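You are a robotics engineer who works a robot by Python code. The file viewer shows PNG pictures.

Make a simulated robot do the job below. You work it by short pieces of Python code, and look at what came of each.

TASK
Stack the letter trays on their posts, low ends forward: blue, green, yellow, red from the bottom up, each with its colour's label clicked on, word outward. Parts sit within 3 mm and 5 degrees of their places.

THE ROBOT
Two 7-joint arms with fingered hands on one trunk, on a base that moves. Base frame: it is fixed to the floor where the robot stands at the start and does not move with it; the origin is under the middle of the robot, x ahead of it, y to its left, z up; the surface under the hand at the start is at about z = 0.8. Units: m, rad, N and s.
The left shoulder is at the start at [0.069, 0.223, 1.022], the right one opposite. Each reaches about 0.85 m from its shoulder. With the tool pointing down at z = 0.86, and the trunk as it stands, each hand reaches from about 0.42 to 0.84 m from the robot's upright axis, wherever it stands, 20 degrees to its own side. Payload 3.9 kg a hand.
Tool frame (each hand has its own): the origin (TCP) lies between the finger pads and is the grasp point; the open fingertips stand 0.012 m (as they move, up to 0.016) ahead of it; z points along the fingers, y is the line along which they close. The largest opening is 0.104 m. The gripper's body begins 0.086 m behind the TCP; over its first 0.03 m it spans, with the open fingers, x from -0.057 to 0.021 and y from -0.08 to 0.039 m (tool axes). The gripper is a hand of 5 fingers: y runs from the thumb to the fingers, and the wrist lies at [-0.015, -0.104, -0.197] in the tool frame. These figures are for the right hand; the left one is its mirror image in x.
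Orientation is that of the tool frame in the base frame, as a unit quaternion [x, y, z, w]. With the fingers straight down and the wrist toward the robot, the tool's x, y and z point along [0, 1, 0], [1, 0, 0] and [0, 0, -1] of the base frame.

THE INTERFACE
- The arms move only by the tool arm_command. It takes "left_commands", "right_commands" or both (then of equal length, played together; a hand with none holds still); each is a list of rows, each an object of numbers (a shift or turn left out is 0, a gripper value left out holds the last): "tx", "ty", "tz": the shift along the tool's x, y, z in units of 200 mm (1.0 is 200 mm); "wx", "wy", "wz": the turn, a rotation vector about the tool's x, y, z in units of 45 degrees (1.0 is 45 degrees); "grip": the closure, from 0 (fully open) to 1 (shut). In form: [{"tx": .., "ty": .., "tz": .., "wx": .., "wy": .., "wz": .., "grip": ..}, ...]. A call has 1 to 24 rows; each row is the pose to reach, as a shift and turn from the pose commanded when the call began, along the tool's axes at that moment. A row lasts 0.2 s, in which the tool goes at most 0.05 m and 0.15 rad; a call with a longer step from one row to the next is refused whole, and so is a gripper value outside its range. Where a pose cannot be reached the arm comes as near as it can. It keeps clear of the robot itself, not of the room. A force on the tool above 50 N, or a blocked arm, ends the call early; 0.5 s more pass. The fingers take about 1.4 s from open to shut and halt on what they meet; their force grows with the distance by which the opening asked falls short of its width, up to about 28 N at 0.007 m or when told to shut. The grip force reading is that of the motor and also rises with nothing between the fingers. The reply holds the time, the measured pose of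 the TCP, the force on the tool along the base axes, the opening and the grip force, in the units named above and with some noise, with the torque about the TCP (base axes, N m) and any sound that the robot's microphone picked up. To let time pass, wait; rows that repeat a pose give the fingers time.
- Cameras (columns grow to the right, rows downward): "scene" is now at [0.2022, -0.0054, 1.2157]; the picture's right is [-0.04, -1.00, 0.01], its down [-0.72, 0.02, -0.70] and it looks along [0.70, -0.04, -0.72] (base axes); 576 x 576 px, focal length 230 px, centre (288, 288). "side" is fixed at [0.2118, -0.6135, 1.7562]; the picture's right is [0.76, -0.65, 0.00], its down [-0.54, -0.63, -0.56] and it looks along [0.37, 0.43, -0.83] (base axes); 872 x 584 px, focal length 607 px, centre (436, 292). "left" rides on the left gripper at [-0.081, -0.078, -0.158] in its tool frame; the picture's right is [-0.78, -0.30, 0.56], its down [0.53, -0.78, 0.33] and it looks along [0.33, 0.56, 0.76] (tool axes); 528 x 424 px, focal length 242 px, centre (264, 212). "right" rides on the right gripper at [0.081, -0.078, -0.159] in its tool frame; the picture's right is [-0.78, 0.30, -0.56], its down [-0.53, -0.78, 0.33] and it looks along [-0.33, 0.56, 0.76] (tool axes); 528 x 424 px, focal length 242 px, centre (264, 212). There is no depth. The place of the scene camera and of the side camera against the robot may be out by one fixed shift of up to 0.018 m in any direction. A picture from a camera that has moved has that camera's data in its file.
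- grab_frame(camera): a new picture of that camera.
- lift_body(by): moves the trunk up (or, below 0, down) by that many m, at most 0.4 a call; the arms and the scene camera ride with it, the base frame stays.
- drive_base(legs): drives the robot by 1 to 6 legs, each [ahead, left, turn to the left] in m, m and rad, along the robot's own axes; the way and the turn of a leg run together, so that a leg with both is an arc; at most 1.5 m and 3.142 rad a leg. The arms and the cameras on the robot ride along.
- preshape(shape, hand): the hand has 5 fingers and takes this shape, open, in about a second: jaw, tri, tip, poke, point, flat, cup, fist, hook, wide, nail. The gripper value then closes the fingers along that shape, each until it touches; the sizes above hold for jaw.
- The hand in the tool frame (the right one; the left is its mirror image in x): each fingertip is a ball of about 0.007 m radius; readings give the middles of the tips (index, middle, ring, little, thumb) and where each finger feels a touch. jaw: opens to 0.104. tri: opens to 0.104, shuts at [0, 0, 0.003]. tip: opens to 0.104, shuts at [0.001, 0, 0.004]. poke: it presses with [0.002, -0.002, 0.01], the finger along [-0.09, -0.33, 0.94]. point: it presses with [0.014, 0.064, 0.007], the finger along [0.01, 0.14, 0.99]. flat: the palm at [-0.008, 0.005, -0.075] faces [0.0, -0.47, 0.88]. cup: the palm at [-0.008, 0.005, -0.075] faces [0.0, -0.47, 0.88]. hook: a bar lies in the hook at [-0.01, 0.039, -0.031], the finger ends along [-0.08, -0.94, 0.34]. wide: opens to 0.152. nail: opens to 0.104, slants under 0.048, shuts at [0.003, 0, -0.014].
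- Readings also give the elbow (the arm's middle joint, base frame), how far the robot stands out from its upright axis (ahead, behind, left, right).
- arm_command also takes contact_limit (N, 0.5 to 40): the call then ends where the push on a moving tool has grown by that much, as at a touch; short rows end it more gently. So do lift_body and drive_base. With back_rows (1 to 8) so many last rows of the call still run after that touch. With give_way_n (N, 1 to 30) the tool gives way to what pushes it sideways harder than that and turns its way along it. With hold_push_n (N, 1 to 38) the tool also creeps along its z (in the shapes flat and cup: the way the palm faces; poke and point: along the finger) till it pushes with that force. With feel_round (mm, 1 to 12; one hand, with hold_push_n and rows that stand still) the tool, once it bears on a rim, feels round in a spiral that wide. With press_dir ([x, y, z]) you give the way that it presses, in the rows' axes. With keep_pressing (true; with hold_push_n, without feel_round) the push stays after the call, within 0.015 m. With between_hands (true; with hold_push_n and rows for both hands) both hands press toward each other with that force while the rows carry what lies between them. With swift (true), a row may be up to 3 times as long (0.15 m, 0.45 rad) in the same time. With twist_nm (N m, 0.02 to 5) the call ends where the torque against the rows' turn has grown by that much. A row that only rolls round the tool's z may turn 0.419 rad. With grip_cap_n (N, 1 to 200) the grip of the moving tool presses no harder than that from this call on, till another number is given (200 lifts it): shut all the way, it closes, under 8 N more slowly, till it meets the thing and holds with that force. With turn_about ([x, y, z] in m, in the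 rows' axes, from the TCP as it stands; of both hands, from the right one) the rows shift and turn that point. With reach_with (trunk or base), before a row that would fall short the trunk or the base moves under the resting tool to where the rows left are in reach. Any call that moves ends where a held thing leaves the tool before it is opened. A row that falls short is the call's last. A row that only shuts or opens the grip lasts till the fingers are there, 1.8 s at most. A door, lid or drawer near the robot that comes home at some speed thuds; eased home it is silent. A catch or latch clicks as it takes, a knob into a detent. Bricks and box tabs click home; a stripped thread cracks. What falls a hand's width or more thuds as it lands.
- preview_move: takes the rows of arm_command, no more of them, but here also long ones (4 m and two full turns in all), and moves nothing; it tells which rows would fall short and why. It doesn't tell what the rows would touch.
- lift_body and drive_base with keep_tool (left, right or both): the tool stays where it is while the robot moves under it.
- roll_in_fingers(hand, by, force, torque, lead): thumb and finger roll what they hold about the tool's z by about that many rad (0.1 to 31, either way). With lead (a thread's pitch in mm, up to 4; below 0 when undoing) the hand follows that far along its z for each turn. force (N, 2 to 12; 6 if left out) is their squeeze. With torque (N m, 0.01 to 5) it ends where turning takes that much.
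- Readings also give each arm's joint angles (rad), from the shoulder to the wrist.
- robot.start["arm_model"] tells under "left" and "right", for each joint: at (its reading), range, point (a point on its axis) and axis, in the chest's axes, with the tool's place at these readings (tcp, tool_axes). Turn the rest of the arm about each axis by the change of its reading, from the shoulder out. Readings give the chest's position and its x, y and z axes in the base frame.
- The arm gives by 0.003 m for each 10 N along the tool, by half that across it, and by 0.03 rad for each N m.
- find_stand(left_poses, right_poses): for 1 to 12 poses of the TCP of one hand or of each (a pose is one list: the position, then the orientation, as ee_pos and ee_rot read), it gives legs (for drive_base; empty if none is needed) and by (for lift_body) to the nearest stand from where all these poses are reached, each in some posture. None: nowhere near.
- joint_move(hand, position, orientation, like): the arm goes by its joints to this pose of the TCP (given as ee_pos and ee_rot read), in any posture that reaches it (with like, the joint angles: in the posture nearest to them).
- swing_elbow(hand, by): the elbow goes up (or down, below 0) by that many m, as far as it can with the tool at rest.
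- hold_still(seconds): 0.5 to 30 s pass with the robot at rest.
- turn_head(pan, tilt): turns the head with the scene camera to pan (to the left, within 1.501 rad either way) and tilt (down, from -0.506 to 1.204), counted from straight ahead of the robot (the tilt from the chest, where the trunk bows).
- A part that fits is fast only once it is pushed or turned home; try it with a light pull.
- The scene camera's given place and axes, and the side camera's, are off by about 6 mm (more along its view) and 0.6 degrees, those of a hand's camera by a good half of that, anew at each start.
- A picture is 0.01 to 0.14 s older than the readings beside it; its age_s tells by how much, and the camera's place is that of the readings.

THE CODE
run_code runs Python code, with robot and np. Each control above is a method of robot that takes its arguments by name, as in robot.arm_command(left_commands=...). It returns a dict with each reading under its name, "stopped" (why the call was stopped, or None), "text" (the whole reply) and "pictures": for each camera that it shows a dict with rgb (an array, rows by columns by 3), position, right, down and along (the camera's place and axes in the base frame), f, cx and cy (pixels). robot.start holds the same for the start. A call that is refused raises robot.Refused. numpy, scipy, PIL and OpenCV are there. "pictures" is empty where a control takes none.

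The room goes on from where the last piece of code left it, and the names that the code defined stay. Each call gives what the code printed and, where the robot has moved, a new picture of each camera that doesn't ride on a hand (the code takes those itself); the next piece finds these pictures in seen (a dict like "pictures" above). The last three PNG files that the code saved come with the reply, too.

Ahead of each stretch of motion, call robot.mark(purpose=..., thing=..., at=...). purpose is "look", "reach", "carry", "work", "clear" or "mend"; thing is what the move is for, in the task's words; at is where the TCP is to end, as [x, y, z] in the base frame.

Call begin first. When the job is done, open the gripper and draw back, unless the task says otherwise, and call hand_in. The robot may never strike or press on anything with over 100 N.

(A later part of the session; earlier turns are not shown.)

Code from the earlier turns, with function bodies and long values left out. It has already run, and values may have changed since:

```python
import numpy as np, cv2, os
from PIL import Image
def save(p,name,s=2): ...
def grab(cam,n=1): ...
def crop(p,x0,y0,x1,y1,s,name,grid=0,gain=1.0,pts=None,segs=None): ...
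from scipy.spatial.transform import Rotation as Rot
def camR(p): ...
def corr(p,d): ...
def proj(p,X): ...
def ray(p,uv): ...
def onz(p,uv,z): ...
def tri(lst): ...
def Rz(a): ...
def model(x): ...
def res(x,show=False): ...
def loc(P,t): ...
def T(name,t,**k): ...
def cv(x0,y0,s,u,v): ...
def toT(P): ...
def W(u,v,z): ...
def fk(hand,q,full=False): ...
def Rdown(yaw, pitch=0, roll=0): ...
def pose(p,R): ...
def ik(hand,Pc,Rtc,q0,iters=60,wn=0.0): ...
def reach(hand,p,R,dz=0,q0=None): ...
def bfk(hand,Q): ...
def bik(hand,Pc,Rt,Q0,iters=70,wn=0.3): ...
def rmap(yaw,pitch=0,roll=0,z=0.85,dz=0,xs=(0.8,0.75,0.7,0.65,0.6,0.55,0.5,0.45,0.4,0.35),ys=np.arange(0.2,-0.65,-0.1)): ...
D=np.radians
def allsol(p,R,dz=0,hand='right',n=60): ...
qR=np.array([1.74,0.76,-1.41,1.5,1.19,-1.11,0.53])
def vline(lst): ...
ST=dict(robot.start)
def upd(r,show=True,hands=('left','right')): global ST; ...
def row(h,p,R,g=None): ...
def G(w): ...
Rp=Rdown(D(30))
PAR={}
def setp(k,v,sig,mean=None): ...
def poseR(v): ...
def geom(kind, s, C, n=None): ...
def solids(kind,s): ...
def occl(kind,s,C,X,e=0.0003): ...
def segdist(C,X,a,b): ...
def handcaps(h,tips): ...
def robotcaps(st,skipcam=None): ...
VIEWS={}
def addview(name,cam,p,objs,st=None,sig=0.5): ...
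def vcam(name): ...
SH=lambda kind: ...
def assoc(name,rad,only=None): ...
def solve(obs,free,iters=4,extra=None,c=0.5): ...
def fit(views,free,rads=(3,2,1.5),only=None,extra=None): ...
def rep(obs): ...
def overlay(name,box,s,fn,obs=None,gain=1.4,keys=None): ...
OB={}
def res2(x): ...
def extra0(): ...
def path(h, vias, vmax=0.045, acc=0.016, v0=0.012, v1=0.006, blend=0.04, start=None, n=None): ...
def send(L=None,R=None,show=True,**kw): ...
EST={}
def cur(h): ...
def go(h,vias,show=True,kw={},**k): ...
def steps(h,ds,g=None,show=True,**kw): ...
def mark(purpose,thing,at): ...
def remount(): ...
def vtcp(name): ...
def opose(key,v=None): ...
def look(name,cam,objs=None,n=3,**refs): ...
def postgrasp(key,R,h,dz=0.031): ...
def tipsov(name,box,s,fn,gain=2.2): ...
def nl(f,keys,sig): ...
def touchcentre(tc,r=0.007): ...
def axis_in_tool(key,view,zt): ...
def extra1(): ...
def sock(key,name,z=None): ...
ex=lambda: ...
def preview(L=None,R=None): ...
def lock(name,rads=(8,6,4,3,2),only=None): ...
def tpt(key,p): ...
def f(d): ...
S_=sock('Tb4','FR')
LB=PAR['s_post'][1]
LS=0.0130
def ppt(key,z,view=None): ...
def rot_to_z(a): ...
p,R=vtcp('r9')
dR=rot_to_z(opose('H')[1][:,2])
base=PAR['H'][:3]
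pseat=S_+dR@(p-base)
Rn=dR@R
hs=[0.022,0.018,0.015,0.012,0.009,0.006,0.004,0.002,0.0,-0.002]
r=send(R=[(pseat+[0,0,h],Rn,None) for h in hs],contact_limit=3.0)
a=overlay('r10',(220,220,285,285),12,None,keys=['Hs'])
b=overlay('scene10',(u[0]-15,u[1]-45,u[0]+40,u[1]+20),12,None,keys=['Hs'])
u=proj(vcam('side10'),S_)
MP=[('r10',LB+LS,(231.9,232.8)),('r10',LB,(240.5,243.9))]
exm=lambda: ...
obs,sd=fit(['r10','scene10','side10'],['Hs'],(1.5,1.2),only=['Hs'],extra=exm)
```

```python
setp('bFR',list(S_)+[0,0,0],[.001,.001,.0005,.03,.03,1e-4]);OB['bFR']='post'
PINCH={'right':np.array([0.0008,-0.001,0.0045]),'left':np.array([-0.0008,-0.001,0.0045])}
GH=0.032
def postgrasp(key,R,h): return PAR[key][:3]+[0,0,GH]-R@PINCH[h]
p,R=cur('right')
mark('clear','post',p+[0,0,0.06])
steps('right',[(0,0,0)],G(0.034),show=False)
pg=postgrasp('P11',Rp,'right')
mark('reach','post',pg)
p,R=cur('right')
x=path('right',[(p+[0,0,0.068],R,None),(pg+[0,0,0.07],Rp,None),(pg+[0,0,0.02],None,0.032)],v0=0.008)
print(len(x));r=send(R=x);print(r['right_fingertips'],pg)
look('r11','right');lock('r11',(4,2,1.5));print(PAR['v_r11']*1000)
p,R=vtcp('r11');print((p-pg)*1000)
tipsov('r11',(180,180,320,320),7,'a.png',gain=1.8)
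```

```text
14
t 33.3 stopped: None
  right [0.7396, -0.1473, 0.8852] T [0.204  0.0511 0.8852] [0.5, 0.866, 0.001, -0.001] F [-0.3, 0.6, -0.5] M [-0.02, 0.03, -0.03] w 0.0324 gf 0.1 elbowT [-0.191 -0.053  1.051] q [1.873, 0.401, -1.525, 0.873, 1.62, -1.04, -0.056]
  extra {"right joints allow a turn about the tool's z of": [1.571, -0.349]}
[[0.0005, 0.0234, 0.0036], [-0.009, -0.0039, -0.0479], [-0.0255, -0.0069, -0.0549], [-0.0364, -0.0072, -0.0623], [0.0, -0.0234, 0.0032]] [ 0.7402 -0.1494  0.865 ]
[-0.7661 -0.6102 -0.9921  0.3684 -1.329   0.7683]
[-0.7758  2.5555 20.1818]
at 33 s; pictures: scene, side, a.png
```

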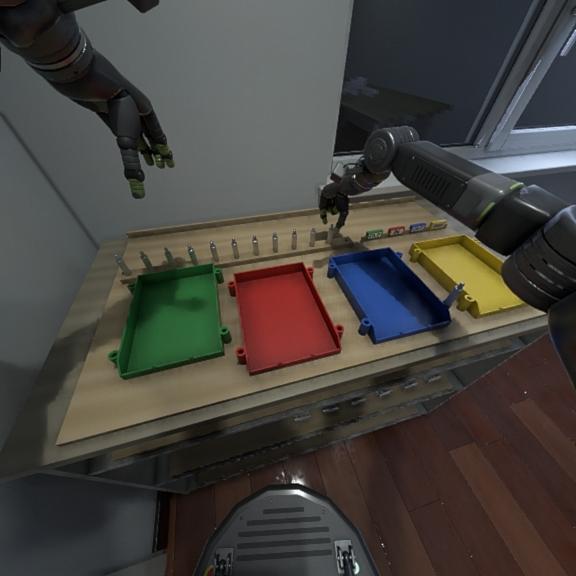

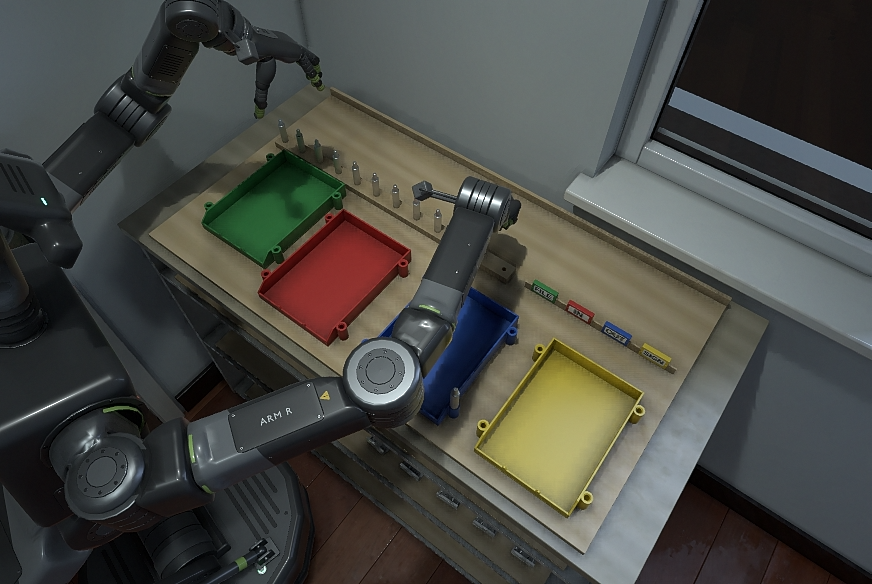

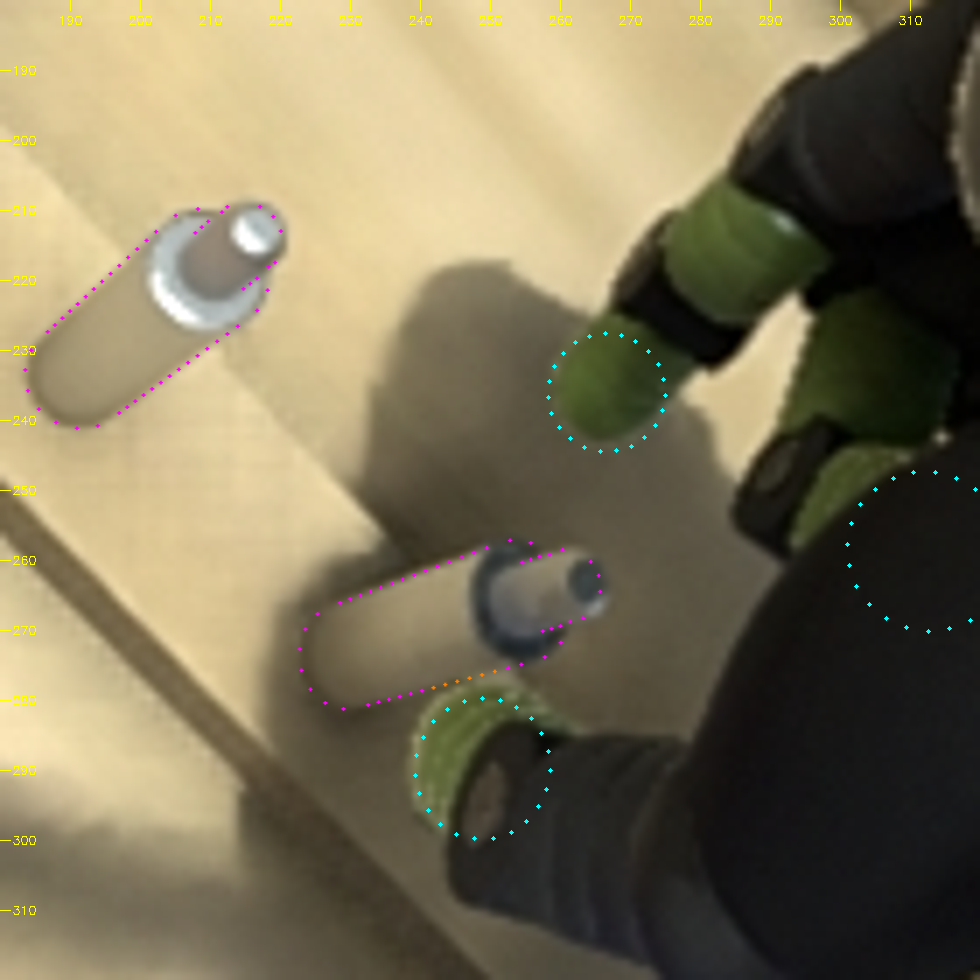

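```python
def grasp_post(h,key,R,view,cap=6):
    EST[h]=vtcp(view);p=EST[h][0];pg=postgrasp(key,R,h)
    send(**{h[0].upper():[(np.r_[pg[:2],pg[2]+f*(p[2]-pg[2])],R,None) for f in (0.6,0.2,0.0)]},show=False)
    r=steps(h,[(0,0,0)],1.0,grip_cap_n=cap);print(r[h+'_fingertips']);return r
r=grasp_post('right','P11',Rp,'r11')
look('r12','right');lock('r12',(3,2,1.5));print(axis_in_tool('P11','r12',0.0045))
tipsov('r12',(210,200,320,310),9,'a.png',gain=1.8)
```

```text
t 36.0 stopped: None
  right [0.7415, -0.1512, 0.8644] T [0.205  0.0469 0.8644] [0.5, 0.866, 0.001, -0.001] F [0.2, -0.3, 0.3] M [0.02, -0.01, -0.01] w 0.0091 gf 6.1 elbowT [-0.192 -0.055  1.04 ] q [1.836, 0.41, -1.524, 0.883, 1.604, -1.009, -0.059]
  extra {'left_mean force': [0.19, 0.21, -0.04], 'right_mean force': [-0.07, -0.12, 0.08], 'right_touch': [[0.0016, 0.0046, 0.0041], None, None, None, [-0.0006, -0.0084, 0.0025]], "right joints allow a turn about the tool's z of": [1.571, -0.349]}
[[0.0008, 0.0096, 0.0042], [-0.0092, -0.003, -0.0513], [-0.0246, -0.0071, -0.0584], [-0.0363, -0.0083, -0.0651], [-0.0004, -0.0153, 0.003]]
[ 0.0017 -0.0008  0.0045]
at 36 s; pictures: scene, side, a.png
```

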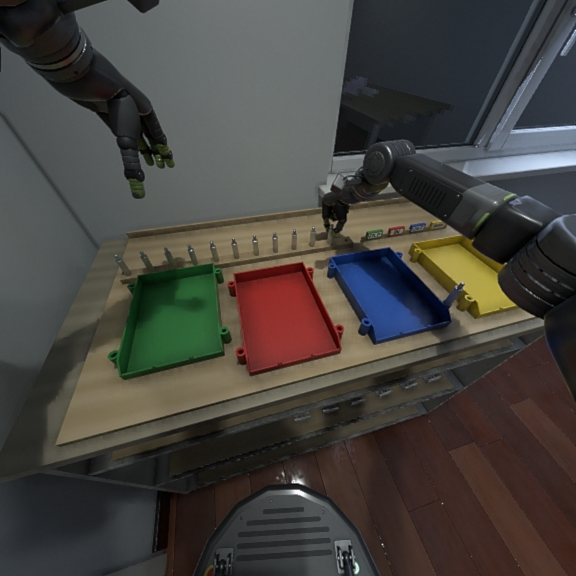

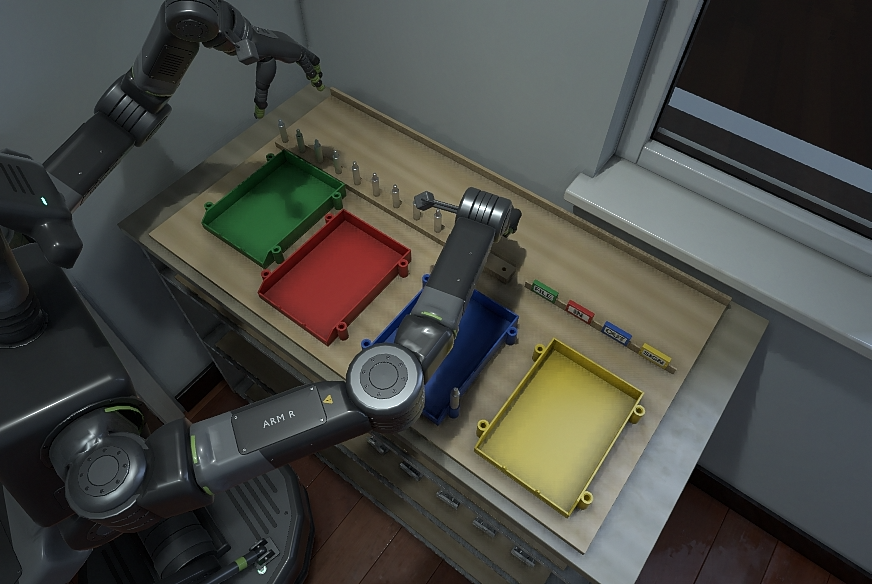

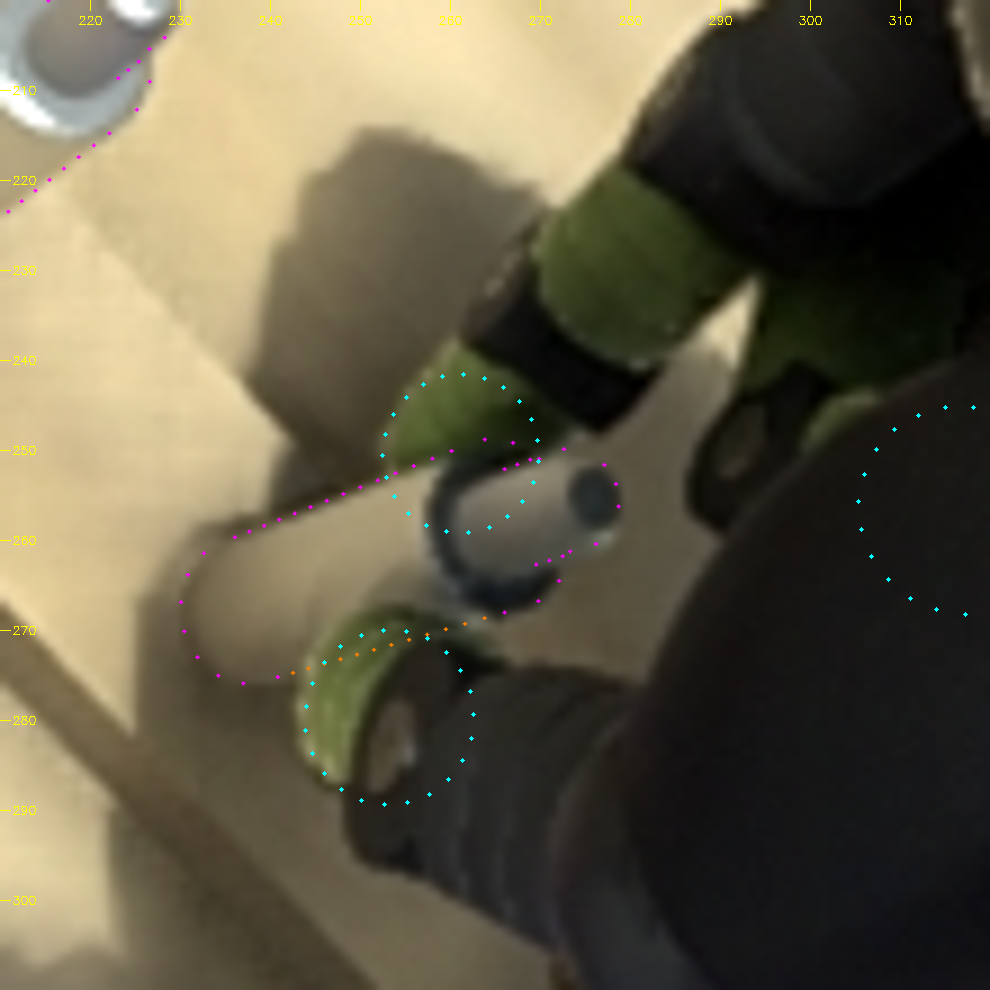

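```python
def carry_post(h,key,view,S_,Rn,clear=None,hover=0.024,vias=[]):
    p,R=vtcp(view);EST[h]=(p,R);inh=R.T@(PAR[key][:3]-p);tgt=S_-Rn@inh
    zc=max(p[2]+0.055,tgt[2]+0.045) if clear is None else clear
    mark('carry','post',tgt)
    x=path(h,[(np.r_[p[:2],max(p[2]+0.055,min(zc,p[2]+0.3))],R,None)]+vias+[(np.r_[tgt[:2],zc],Rn,None),(tgt+[0,0,hover],None,None)],v0=0.005,blend=0.033)
    r=send(**{h[0].upper():x});OB.pop(key);return inh,r
def measure_post(h,inh,name,S_,fn='a.png',others=('scene','side')):
    look(name,h);lock(name,(4,2,1.5));p,R=vtcp(name);hk='H'+name
    setp(hk,list(p+R@inh)+[0,0,0],[.004,.004,.0006,.05,.05,1e-4]);vs=[name]
    for c in others:
        look(c+name,c,n=4,**{h:name});vs.append(c+name)
        if c=='scene': lock(c+name,(2,1.2))
    for v in vs: VIEWS[v]['objs'][hk]='postf';VIEWS[v]['caps']=[(a,b,r*0.85) for a,b,r in VIEWS[v]['caps']]
    exm=lambda:nl(lambda:(axis_in_tool(hk,name,0.0045)-inh)[:2],[hk],0.0008)
    fit([name],[hk],(4,3,2),only=[hk],extra=exm);obs,sd=fit(vs,[hk],(1.5,1.2),only=[hk],extra=exm);rep(obs)
    print('tip-socket',(ppt(hk,-LS)-S_)*1000,'axis',opose(hk)[1][:,2],'sd',sd[hk]*1000,'in tool',axis_in_tool(hk,name,0.0045)*1000,inh*1000)
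    u=proj(vcam(name),ppt(hk,0.02));ims=[overlay(name,(u[0]-45,u[1]-35,u[0]+35,u[1]+35),8,None,gain=1.7)]
    for c in others:
        u=proj(vcam(c+name),ppt(hk,0.015)).round();ims.append(overlay(c+name,(u[0]-20,u[1]-28,u[0]+20,u[1]+28),10,None,keys=[hk],gain=1.6))
    m=min(i.shape[0] for i in ims);Image.fromarray(np.hstack([i[:m] for i in ims])).save(fn);return hk
S_=sock('Tb4','FL')
inh,r=carry_post('right','P11','r12',S_,Rp)
hk=measure_post('right',inh,'r13',S_)
```

```text
t 39.4 stopped: None
  right [0.4544, -0.171, 0.9055] T [-0.0796  0.0892  0.9055] [0.5, 0.866, -0.002, 0.002] F [-0.4, -0.3, -0.8] M [0.0, -0.02, 0.0] w 0.0085 gf 6.6 elbowT [-0.367 -0.189  1.063] q [2.047, 1.087, -1.557, 2.243, 1.414, -1.182, 0.705]
  extra {'right_touch': [[0.0008, 0.0033, 0.0043], None, None, None, [0.0001, -0.0095, 0.003]], "right joints allow a turn about the tool's z of": [2.793, -3.491]}
r13 44 med|r| 0.10; scener13 39 med|r| 0.18; 
tip-socket [-1.0311 -0.9223  8.6779] axis [0.0131 0.0034 0.9999] sd [0.2803 0.1447 0.427  3.7287 5.6005 0.1   ] in tool [ 1.7141 -1.5365  4.5   ] [ 1.5842 -0.8147 35.8983]
at 39 s; pictures: scene, side, a.png
```

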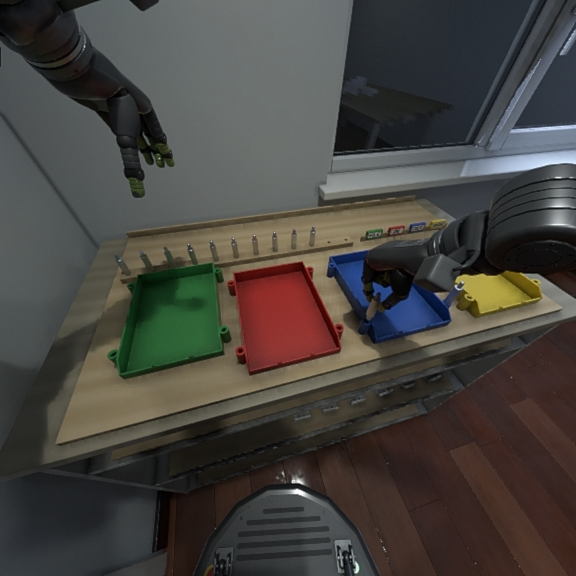

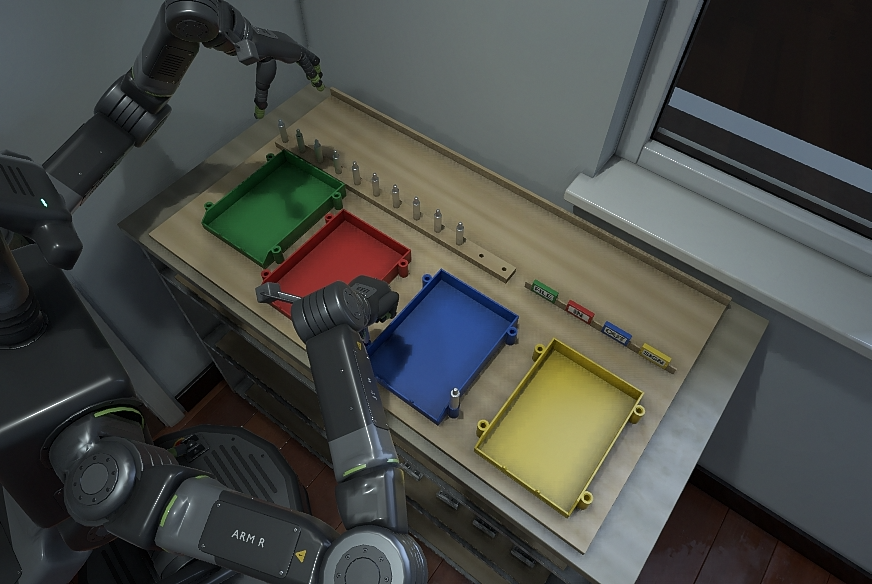

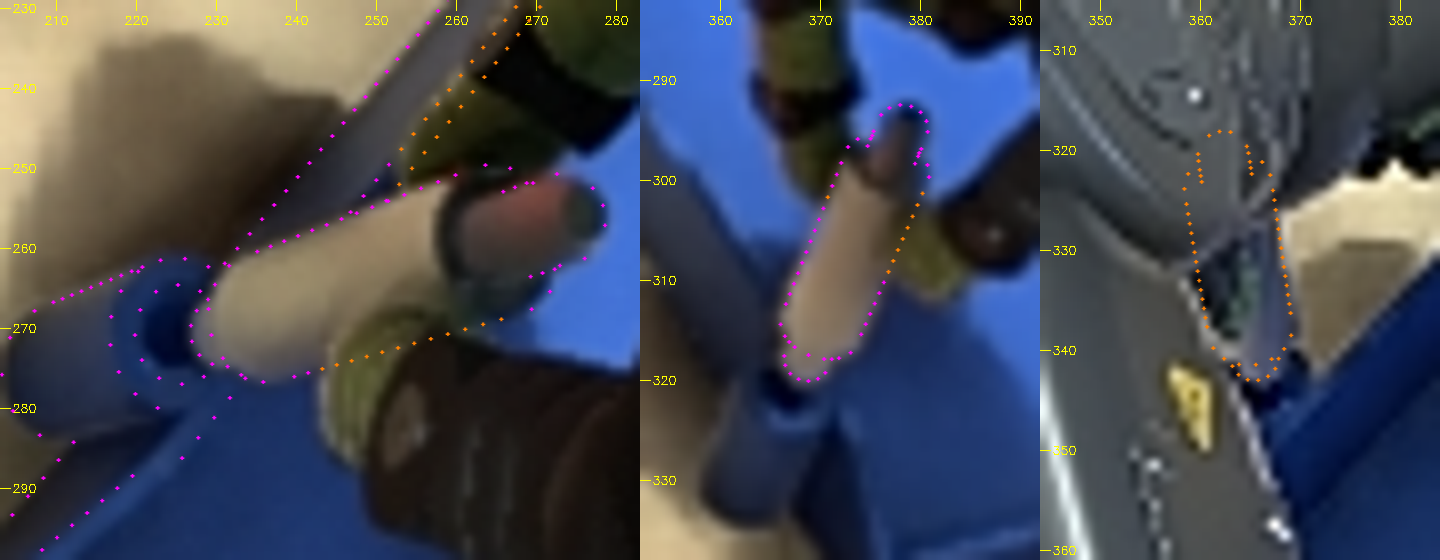

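```python
def insert_post(h,hk,view,S_,newkey):
    p,R=vtcp(view);EST[h]=(p,R);dR=rot_to_z(opose(hk)[1][:,2]);pseat=S_+dR@(p-PAR[hk][:3]);Rn=dR@R
    h0=p[2]-pseat[2];hs=[a for a in (0.026,0.022,0.018,0.015,0.012,0.009,0.006,0.003,0.0005,-0.001,-0.0025) if a<h0-0.001]
    r=send(**{h[0].upper():[(pseat+[0,0,a],Rn,None) for a in hs]},contact_limit=3.5)
    look(view+'i',h,n=2);lock(view+'i',(3,2,1.5));e=(vtcp(view+'i')[0]-pseat)*1000;F=np.array(r[h+'_wrist_force']);print('seat error',e,F)
    ok=e[2]<0.8 and np.linalg.norm(e[:2])<2 and F[2]>0.8
    if ok: setp(newkey,list(S_)+[0,0,0],[.001,.001,.0005,.03,.03,1e-4]);OB[newkey]='post';EST[h]=vtcp(view+'i')
    return ok
def release(h,thing='post',w=0.032,up=0.06):
    p,R=cur(h);mark('clear',thing,p+[0,0,up]);steps(h,[(0,0,0)],G(w),show=False);EST[h]=(p,R)
def reach_post(h,key,R,name,up=0.05,vias=[],zc=None):
    pg=postgrasp(key,R,h);mark('reach','post',pg);p,R0=cur(h)
    x=path(h,[(p+[0,0,up],R0,None)]+vias+[(np.r_[pg[:2],zc or pg[2]+0.062],R,None),(pg+[0,0,0.02],None,0.032)],v0=0.008,blend=0.03)
    r=send(**{h[0].upper():x});look(name,h,n=2);obs=lock(name,(4,2,1.5));rep(obs);print('off',(vtcp(name)[0]-pg)*1000);return r
def pick(h,key,R,name):
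    r=grasp_post(h,key,R,name);look(name+'g',h,n=2);lock(name+'g',(3,2,1.5));a=axis_in_tool(key,name+'g',0.0045);print('in tool',a*1000)
    t=r.get(h+'_touch');return t is not None and t[0] is not None and t[4] is not None and abs(a[0]-PINCH[h][0])<0.0022 and 0.006<r[h+'_width']<0.014
ok=insert_post('right',hk,'r13',S_,'bFL');print(ok)
if ok:
    release('right');reach_post('right','P10',Rp,'r14');ok=pick('right','P10',Rp,'r14');print(ok)
if ok:
    S_=sock('Tb4','BR');inh,r=carry_post('right','P10','r14g',S_,Rp);hk=measure_post('right',inh,'r15',S_)
```

```text
t 42.0 stopped: stopped in row 9 (right hand): the force on the tool changed by as much as was asked; the commanded pose now lies on the row's line, as far along as the tool got
  right [0.4537, -0.1704, 0.8847] T [-0.0802  0.0899  0.8847] [0.5, 0.866, 0.005, 0.006] F [0.1, -0.4, 1.6] M [0.01, -0.01, 0.0] w 0.0074 gf 6.2 elbowT [-0.37  -0.19   1.056] q [1.993, 1.101, -1.576, 2.272, 1.332, -1.136, 0.733]
  extra {'right_touch': [[0.0014, 0.0051, 0.005], None, None, None, [0.001, -0.0084, 0.0025]], "right joints allow a turn about the tool's z of": [2.269, -3.665], 'stopped in row 9 (right hand)': "the force on the tool changed by as much as was asked; the commanded pose now lies on the row's line, as far along as the tool got"}
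seat error [-0.2015  0.9653  0.4958] [ 0.1 -0.4  1.6]
True
t 46.6 stopped: None
  right [0.7299, -0.0991, 0.885] T [0.2049 0.1003 0.885 ] [0.499, 0.866, 0.001, 0.002] F [0.6, -0.1, -0.3] M [-0.04, -0.02, 0.01] w 0.0332 gf 0.0 elbowT [-0.181 -0.039  1.048] q [1.852, 0.351, -1.494, 0.944, 1.513, -1.044, 0.08]
  extra {"right joints allow a turn about the tool's z of": [1.396, -0.524]}
r14 500 med|r| 0.17; 
off [-0.0567 -0.1327 20.1105]
t 49.9 stopped: None
  right [0.729, -0.0987, 0.8645] T [0.2041 0.1008 0.8645] [0.502, 0.865, -0.001, -0.001] F [-0.2, -0.2, 0.3] M [0.03, -0.02, 0.0] w 0.0079 gf 6.5 elbowT [-0.181 -0.04   1.04 ] q [1.847, 0.354, -1.539, 0.956, 1.529, -1.005, 0.101]
  extra {'left_mean force': [0.1, 0.06, -0.19], 'right_mean force': [-0.02, 0.17, 0.22], 'right_touch': [[0.0015, 0.0038, 0.0041], None, None, None, [-0.0007, -0.0104, 0.0037]], "right joints allow a turn about the tool's z of": [1.571, -0.524]}
[[0.0012, 0.0092, 0.0042], [-0.0093, -0.0027, -0.0552], [-0.0247, -0.0055, -0.0647], [-0.0361, -0.0069, -0.0689], [0.0004, -0.0146, 0.0028]]
in tool [ 0.1593 -1.3289  4.5   ]
True
t 53.2 stopped: None
  right [0.6575, -0.312, 0.9085] T [ 0.0885 -0.0921  0.9085] [0.499, 0.867, -0.001, -0.001] F [-0.2, 0.7, -0.5] M [-0.01, 0.02, 0.01] w 0.0089 gf 6.4 elbowT [-0.304 -0.164  1.047] q [1.892, 0.888, -1.461, 1.257, 1.676, -1.141, -0.164]
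  extra {'right_touch': [[0.0018, 0.0046, 0.0042], None, None, None, [0.0014, -0.0091, 0.003]], "right joints allow a turn about the tool's z of": [2.443, -0.873]}
r15 41 med|r| 0.20; scener15 41 med|r| 0.31; 
tip-socket [-4.5961 -0.2066 12.4702] axis [0.0765 0.0212 0.9968] sd [0.2833 0.1486 0.3977 3.8806 6.238  0.1   ] in tool [ 0.7562 -1.6797  4.5   ] [ 0.0899 -1.2673 35.8365]
at 53 s; pictures: scene, side, a.png
```

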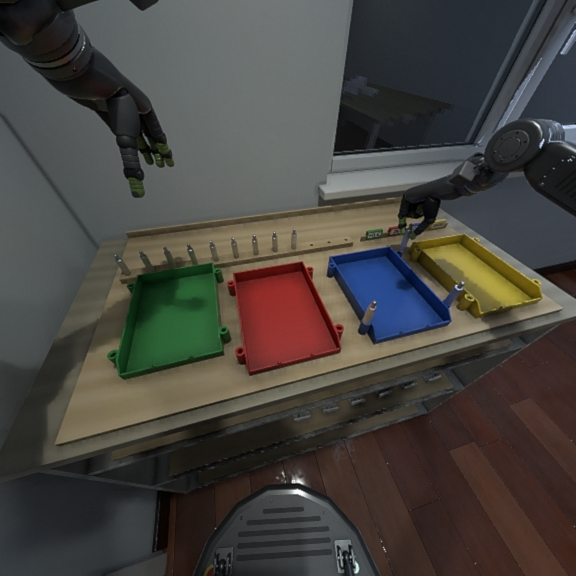

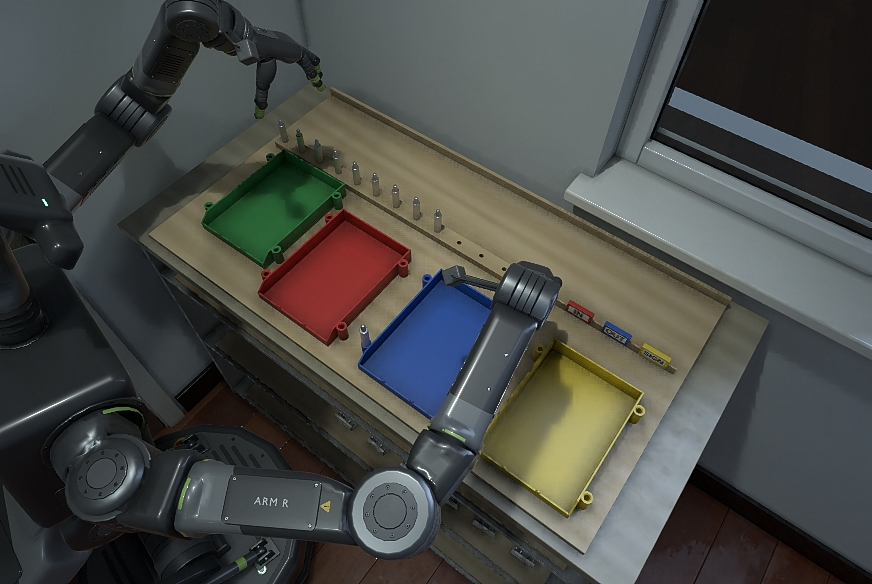

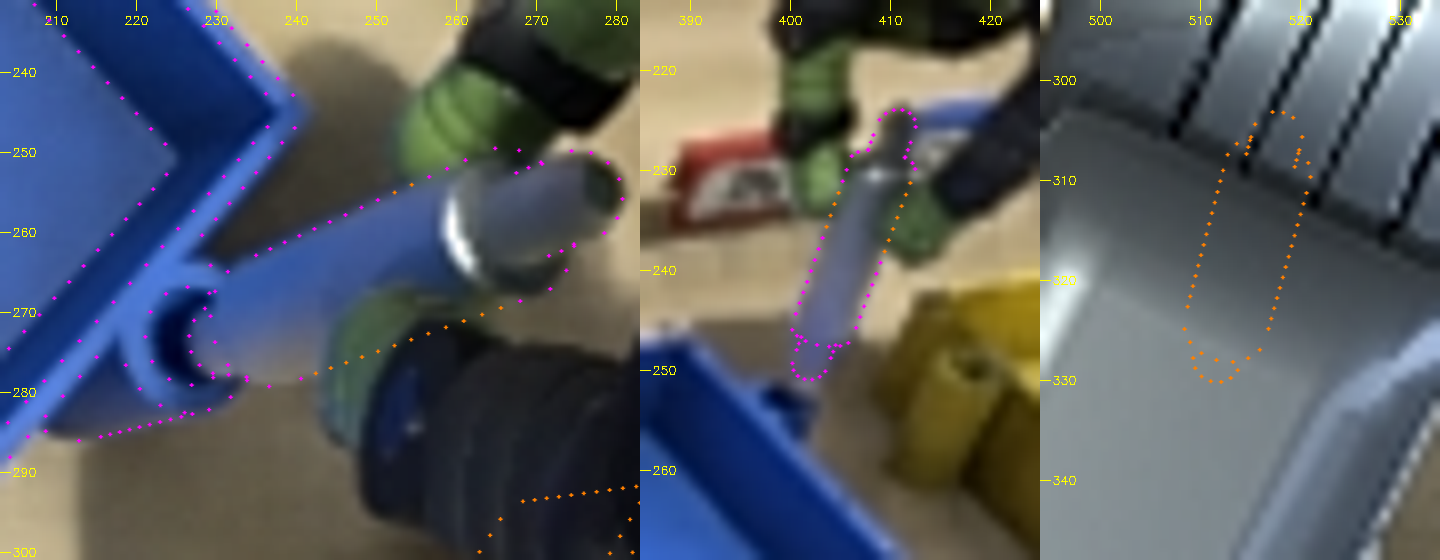

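```python
ok=insert_post('right',hk,'r15',S_,'bBR');print(ok)
if ok:
    release('right');reach_post('right','P9',Rp,'r16');ok=pick('right','P9',Rp,'r16');print(ok)
if ok:
    S_=sock('Tb4','BL');inh,r=carry_post('right','P9','r16g',S_,Rp,clear=0.935);hk=measure_post('right',inh,'r17',S_)
```

```text
t 56.1 stopped: stopped in row 10 (right hand): the force on the tool changed by as much as was asked; the commanded pose now lies on the row's line, as far along as the tool got
  right [0.6596, -0.3141, 0.8846] T [ 0.0901 -0.0946  0.8846] [0.5, 0.865, 0.027, 0.028] F [0.1, 0.3, 1.8] M [-0.02, -0.01, -0.02] w 0.0093 gf 5.8 elbowT [-0.323 -0.171  1.027] q [1.815, 0.949, -1.445, 1.342, 1.637, -1.007, -0.157]
  extra {'right_touch': [[0.0024, 0.0045, 0.0039], None, None, None, [0.0011, -0.0101, 0.003]], "right joints allow a turn about the tool's z of": [2.618, -1.047], 'stopped in row 10 (right hand)': "the force on the tool changed by as much as was asked; the commanded pose now lies on the row's line, as far along as the tool got"}
seat error [ 1.2347 -1.1835  0.2113] [0.1 0.3 1.8]
True
t 61.2 stopped: None
  right [0.7176, -0.0486, 0.8835] T [0.2037 0.1522 0.8835] [0.499, 0.866, 0.001, 0.0] F [-0.8, 0.2, 0.1] M [0.02, 0.04, 0.03] w 0.0312 gf 0.0 elbowT [-0.169 -0.015  1.051] q [1.873, 0.274, -1.531, 0.97, 1.487, -1.035, 0.201]
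  extra {"right joints allow a turn about the tool's z of": [1.396, -0.698]}
r16 400 med|r| 0.15; 
off [ 0.0268  0.224  18.5495]
t 64.1 stopped: None
  right [0.7178, -0.0481, 0.8657] T [0.204  0.1527 0.8657] [0.502, 0.865, -0.003, 0.0] F [0.9, 0.9, -0.3] M [0.04, 0.01, 0.01] w 0.0076 gf 6.6 elbowT [-0.168 -0.021  1.045] q [1.848, 0.283, -1.541, 0.991, 1.459, -1.014, 0.225]
  extra {'left_mean force': [-0.18, 0.03, -0.18], 'right_mean force': [0.17, 0.01, -0.06], 'right_touch': [[0.0014, 0.0053, 0.0039], None, None, None, [0.0001, -0.0078, 0.0027]], "right joints allow a turn about the tool's z of": [1.396, -0.698]}
[[0.0008, 0.0096, 0.0034], [-0.0078, -0.0042, -0.0518], [-0.0252, -0.0064, -0.059], [-0.0357, -0.0078, -0.0645], [0.001, -0.0141, 0.0031]]
in tool [0.7994 0.1648 4.5   ]
True
t 66.8 stopped: None
  right [0.6188, -0.135, 0.9078] T [0.0887 0.089  0.9078] [0.498, 0.867, -0.001, 0.0] F [-0.7, 0.5, -0.8] M [-0.01, 0.01, 0.01] w 0.0077 gf 6.0 elbowT [-0.255 -0.128  1.059] q [1.953, 0.705, -1.532, 1.583, 1.461, -1.117, 0.401]
  extra {'right_touch': [[0.0005, 0.005, 0.0038], None, None, None, [0.0001, -0.0079, 0.0024]], "right joints allow a turn about the tool's z of": [2.618, -1.571]}
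r17 42 med|r| 0.10; scener17 35 med|r| 0.22; 
tip-socket [-2.3436 -1.5377 10.2057] axis [0.032  0.001  0.9995] sd [0.2984 0.1431 0.4385 3.8598 6.0429 0.1   ] in tool [ 1.1024 -0.5023  4.5   ] [ 0.8941  0.283  37.4647]
at 67 s; pictures: scene, side, a.png
```

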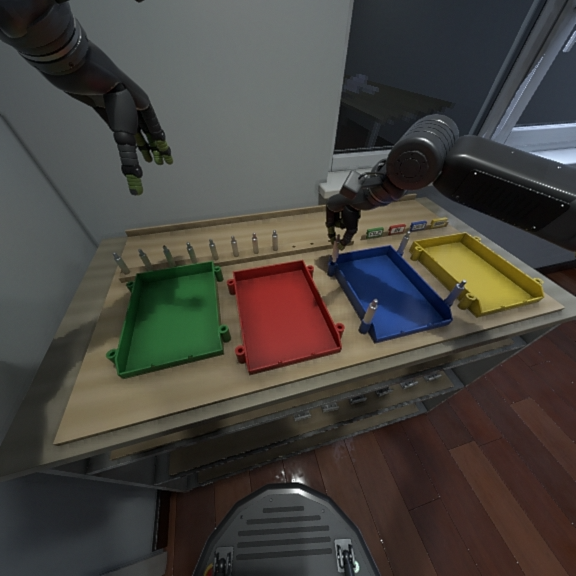

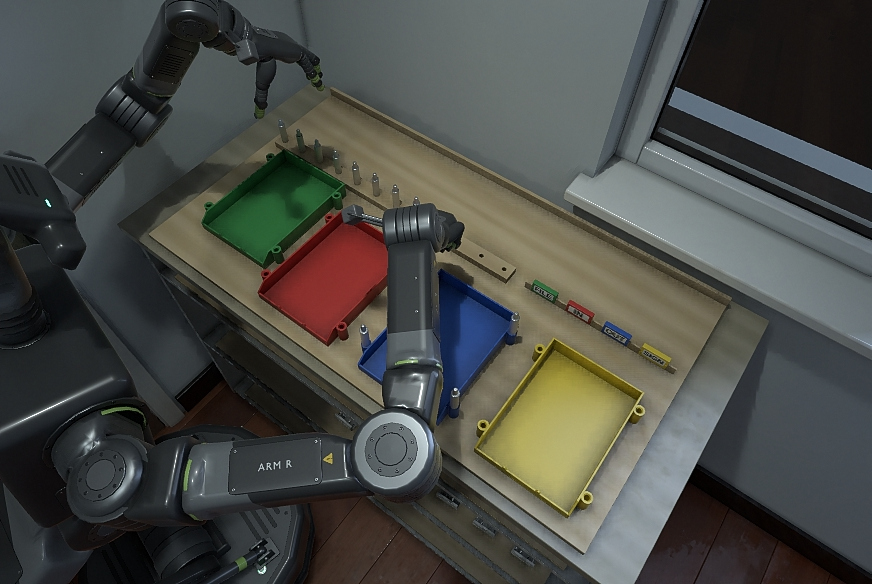

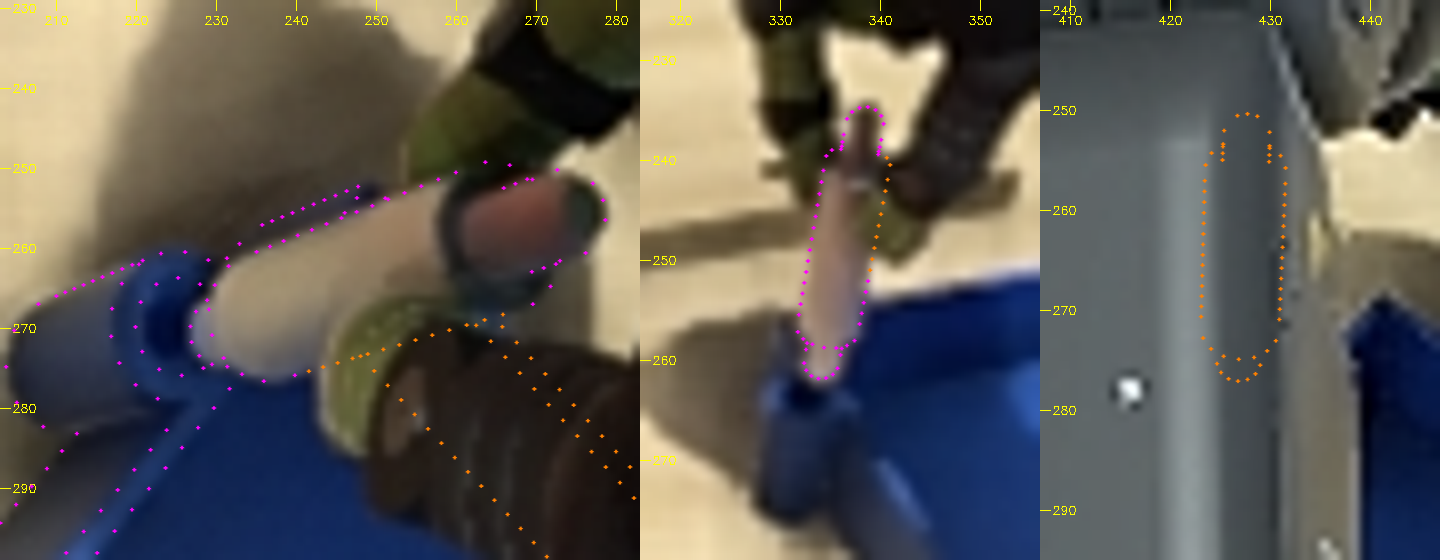

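```python
ok=insert_post('right',hk,'r17',S_,'bBL');print(ok)
# refresh table frame
TH=PAR['Tb4'][5];O=np.r_[PAR['Tb4'][:2],0]
for k in ('Tg','Tr','Ty','Lg','Lr','Lb','Ly','P1','P4','P5','P8'): print(k,toT(PAR[k][:3]),round(PAR[k][5]-TH,4))
print(PAR['s_label'],PAR['s_tray'])
Rc=np.array(ST['chest axes']).T;pc=np.array(ST['chest position'])
qLg=qR.copy()
def standik(hand,stand,poses,q0=None):
    # stand=(u,v,heading,dz) table frame; poses: (u,v,z,R in table frame)
    u,v,hd,dz=stand;Rb=Rz(hd);P=np.array([Rb.T@(np.array([p[0]-u,p[1]-v,p[2]-dz])) for p in poses]);Rr=np.array([Rc.T@Rb.T@p[3] for p in poses])
    q0=np.array([1.74,0.76,-1.41,1.5,1.19,-1.11,0.53]) if q0 is None else q0
    if hand=='left':
        M=np.diag([1,-1,1.]);P=P@M;Rr=np.array([M@r@np.diag([-1,1,1.]) for r in Rr])
    Q,e,m=bik('right',(P-pc)@Rc,Rr,np.tile(q0,(len(P),1)),iters=50)
    pts=pc+bfk('right',Q)[2]@Rc.T
    if hand=='left': pts=pts*[1,-1,1]
    pts=pts@Rb.T+[u,v,dz]
    return Q,np.where(e<0.002,m,-e*10),pts
R0=Rdown(0)
lab=[(0.2045,v,0.845,R0) for v in (-0.09,-0.163,-0.237,-0.31)];lips=[(-0.1165,v,0.843,R0) for v in (-0.239,0,0.239)]
best=[]
for u in (-0.48,-0.52,-0.56):
  for v in (-0.05,0.02,0.08,0.15,0.22):
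    for hd in (-0.2,0,0.2):
        Q,m,_=standik('right',(u,v,hd,0),lab+lips);best.append((m.min(),u,v,hd,m.round(2)))
for b in sorted(best,key=lambda a:-a[0])[:10]: print(b)
```

```text
t 69.5 stopped: stopped in row 10 (right hand): the force on the tool changed by as much as was asked; the commanded pose now lies on the row's line, as far along as the tool got
  right [0.62, -0.1318, 0.8855] T [0.0905 0.0919 0.8855] [0.499, 0.866, 0.008, 0.013] F [-0.5, 0.5, 1.7] M [-0.02, 0.03, -0.02] w 0.0077 gf 6.0 elbowT [-0.257 -0.132  1.046] q [1.908, 0.719, -1.543, 1.627, 1.379, -1.056, 0.443]
  extra {'right_touch': [[0.0004, 0.0053, 0.003], None, None, None, [0.0008, -0.0084, 0.0029]], "right joints allow a turn about the tool's z of": [2.618, -1.745], 'stopped in row 10 (right hand)': "the force on the tool changed by as much as was asked; the commanded pose now lies on the row's line, as far along as the tool got"}
seat error [1.309  1.8405 0.1663] [-0.5  0.5  1.7]
False
Tg [0.05   0.4504 0.8142] 0.0132
Tr [0.0001 0.2404 0.8142] 0.0004
Ty [-0.     -0.2402  0.8142] 0.0001
Lg [ 0.2005 -0.0901  0.8443] 0.0014
Lr [ 0.2004 -0.1633  0.8443] 0.0019
Lb [ 0.2004 -0.2363  0.8443] 0.0009
Ly [ 0.2002 -0.3091  0.8444] 0.0009
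P1 [0.2002 0.5707 0.8285] -0.2174
P4 [0.2005 0.4147 0.8285] -0.2174
P5 [0.2004 0.3626 0.8285] -0.2174
P8 [0.2003 0.2063 0.8285] -0.2174
[0.0045 0.0249 0.027 ] [0.1181 0.0851 0.0336 0.0028 0.0166 0.0033 0.0851 0.092  0.009  0.0058 0.0196]
(np.float64(0.19792023163362948), -0.56, 0.08, 0, array([0.74, 0.82, 0.74, 0.53, 0.2 , 0.22, 0.24]))
(np.float64(0.02208668522474022), -0.52, 0.08, -0.2, array([0.5 , 0.63, 0.7 , 0.49, 0.2 , 0.25, 0.02]))
(np.float64(-0.28878023147980036), -0.56, 0.08, -0.2, array([-0.05, -0.03, -0.09, -0.29,  0.34,  0.39,  0.03]))
(np.float64(-0.6124948809261256), -0.56, 0.15, -0.2, array([-0.03, -0.09, -0.28, -0.61,  0.45,  0.31,  0.24]))
(np.float64(-0.8335098664576537), -0.56, 0.22, -0.2, array([-0.09, -0.27, -0.6 , -0.83,  0.6 ,  0.28,  0.46]))
(np.float64(-1.5555602874839676), -0.52, 0.15, -0.2, array([ 0.62,  0.7 ,  0.5 , -0.09,  0.32, -1.56,  0.23]))
(np.float64(-1.6122249363281396), -0.56, 0.15, 0, array([ 0.82,  0.74,  0.54, -0.08,  0.32, -1.61,  0.44]))
(np.float64(-1.61520469473484), -0.52, 0.22, -0.2, array([ 0.7 ,  0.52, -0.08, -0.4 ,  0.48, -1.62,  0.44]))
(np.float64(-1.6178122670094763), -0.56, 0.02, 0, array([ 0.61,  0.77,  0.81,  0.71, -1.62,  0.33,  0.06]))
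(np.float64(-1.6540393368045547), -0.56, 0.22, 0, array([ 0.75,  0.56, -0.07, -0.42,  0.49, -1.65,  0.42]))
at 70 s; pictures: scene, side
```

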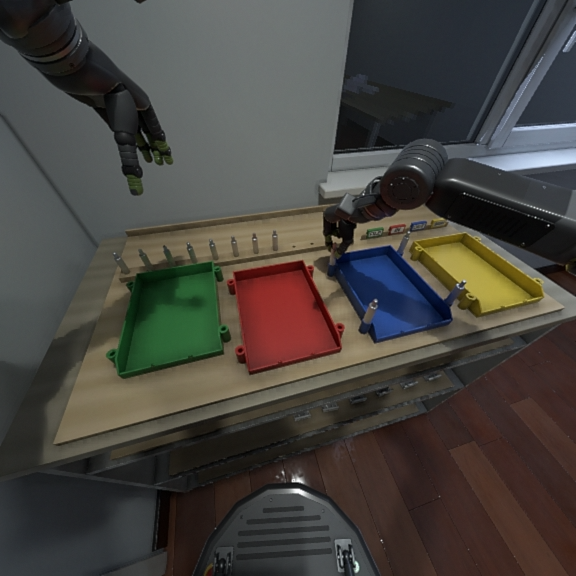

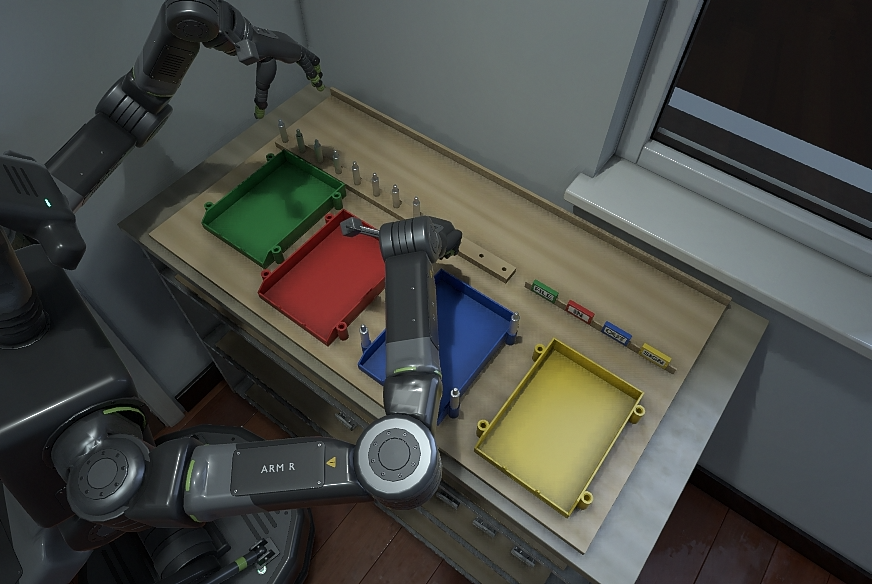

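```python
setp('bBL',list(S_)+[0,0,0],[.001,.001,.0005,.03,.03,1e-4]);OB['bBL']='post'
def Rhand(h,yaw,pitch=0,roll=0):
    # yaw/roll given as for the right hand; mirrored for the left
    return Rdown(yaw,pitch,roll) if h=='right' else Rdown(-yaw,pitch,-roll)
def traygrip(h,c,yaw=0,pitch=D(-18),roll=0):
    R=Rz(yaw)@Rhand(h,np.pi/2,pitch,roll);sg=-1 if h=='right' else 1
    p=np.array(c)+Rz(yaw)@np.array([-0.004,sg*0.0836,0.0336-0.011])-R@np.array([0,0,0.0035]);return (*p,R)
out=[]
for u in (-0.5,-0.54,-0.58):
  for v in (0.12,0.18,0.24,0.3):
    for hd in (-0.2,0,0.2,0.4):
      for roll in (0,D(-15)):
        cs=[(0.05,0.45,0.814),(0.05,0.45,0.93),(0,0,0.93),(0,0,0.893)]
        Ql,ml,pl=standik('left',(u,v,hd,0),[traygrip('left',c,roll=roll) for c in cs])
        Qr,mr,pr=standik('right',(u,v,hd,0),[traygrip('right',c,roll=roll) for c in cs]+[(-0.0665,0.449,0.843,Rdown(0)),(-0.0665,0.449,0.843,Rdown(0,0,D(20)))])
        ev=pl[:2,3,1].max();sc=min(ml[:2].min(),mr[:2].min(),(0.68-ev)*6)
        out.append((round(sc,2),u,v,hd,round(roll,2),ml.round(2),mr.round(2),'elb',round(ev,3),'J6',pl[0,5,1].round(3)))
for b in sorted(out,key=lambda a:-a[0])[:22]: print(*b)
```

```text
0.39 -0.5 0.12 0.4 -0.26 [0.55 0.39 0.13 0.14] [0.6  0.56 0.37 0.36 0.19 0.4 ] elb 0.588 J6 0.572
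0.39 -0.54 0.18 0.4 -0.26 [ 0.57  0.39 -1.03 -1.48] [0.72 0.59 0.34 0.46 0.4  0.47] elb 0.6 J6 0.572
0.28 -0.58 0.18 0.2 -0.26 [0.57 0.4  0.03 0.06] [0.36 0.28 0.44 0.51 0.17 0.39] elb 0.607 J6 0.572
0.27 -0.5 0.18 0.2 0 [0.44 0.28 0.11 0.13] [0.42 0.36 0.3  0.37 0.13 0.34] elb 0.636 J6 0.571
0.26 -0.5 0.24 0.4 0 [ 0.44  0.26 -4.07 -4.1 ] [0.65 0.51 0.13 0.28 0.44 0.42] elb 0.633 J6 0.571
0.25 -0.54 0.12 0.4 -0.26 [0.51 0.25 0.03 0.05] [0.57 0.52 0.38 0.48 0.23 0.45] elb 0.54 J6 0.572
0.24 -0.5 0.18 0.4 -0.26 [ 0.6   0.44 -0.29 -0.42] [0.71 0.59 0.35 0.42 0.35 0.43] elb 0.64 J6 0.572
0.24 -0.54 0.24 0.2 0 [ 0.44  0.27 -1.84 -2.12] [0.55 0.46 0.25 0.31 0.33 0.52] elb 0.641 J6 0.571
0.22 -0.5 0.12 0.2 -0.26 [0.58 0.41 0.4  0.41] [ 0.28  0.22  0.47  0.48 -2.43  0.16] elb 0.622 J6 0.572
0.21 -0.54 0.18 0.2 0 [ 0.39  0.21 -0.25  0.01] [0.32 0.22 0.31 0.37 0.16 0.37] elb 0.593 J6 0.571
0.21 -0.54 0.18 0.2 -0.26 [0.6  0.44 0.15 0.17] [0.44 0.39 0.43 0.5  0.16 0.37] elb 0.645 J6 0.572
0.2 -0.54 0.24 0.4 -0.26 [ 0.61  0.45 -4.13 -4.12] [0.71 0.58 0.32 0.45 0.45 0.46] elb 0.647 J6 0.572
0.2 -0.58 0.3 0.4 -0.26 [ 0.36  0.2  -5.42 -5.42] [0.71 0.57 0.25 0.39 0.45 0.43] elb 0.63 J6 0.572
0.19 -0.5 0.18 0.4 0 [ 0.39  0.19 -2.17 -1.22] [0.65 0.51 0.18 0.29 0.35 0.43] elb 0.584 J6 0.571
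0.16 -0.58 0.24 0.2 -0.26 [ 0.61  0.45 -2.03 -2.02] [0.57 0.52 0.39 0.46 0.36 0.57] elb 0.654 J6 0.572
0.12 -0.54 0.12 0.2 -0.26 [0.55 0.39 0.33 0.35] [ 0.21  0.12  0.48  0.55 -1.45  0.19] elb 0.593 J6 0.572
0.05 -0.5 0.18 0.2 -0.26 [0.62 0.46 0.22 0.23] [0.48 0.44 0.41 0.5  0.13 0.34] elb 0.672 J6 0.572
0.05 -0.5 0.3 0.4 0 [ 0.47  0.31 -4.42 -4.45] [0.64 0.5  0.23 0.31 0.43 0.24] elb 0.672 J6 0.571
0.03 -0.5 0.12 0.2 0 [0.39 0.22 0.3  0.32] [ 0.17  0.03  0.37  0.43 -2.43  0.16] elb 0.583 J6 0.571
0.01 -0.54 0.3 0.2 0 [ 0.48  0.31 -3.19 -3.31] [0.61 0.47 0.18 0.25 0.48 0.5 ] elb 0.679 J6 0.571
-0.0 -0.5 0.24 0.2 0 [ 0.48  0.33 -0.91 -0.91] [0.61 0.5  0.23 0.3  0.3  0.48] elb 0.68 J6 0.571
-0.02 -0.54 0.18 0 -0.26 [0.61 0.43 0.44 0.46] [ 0.08 -0.02  0.5   0.55 -2.25  0.13] elb 0.668 J6 0.572
at 70 s; pictures: none, as the robot has not moved
```

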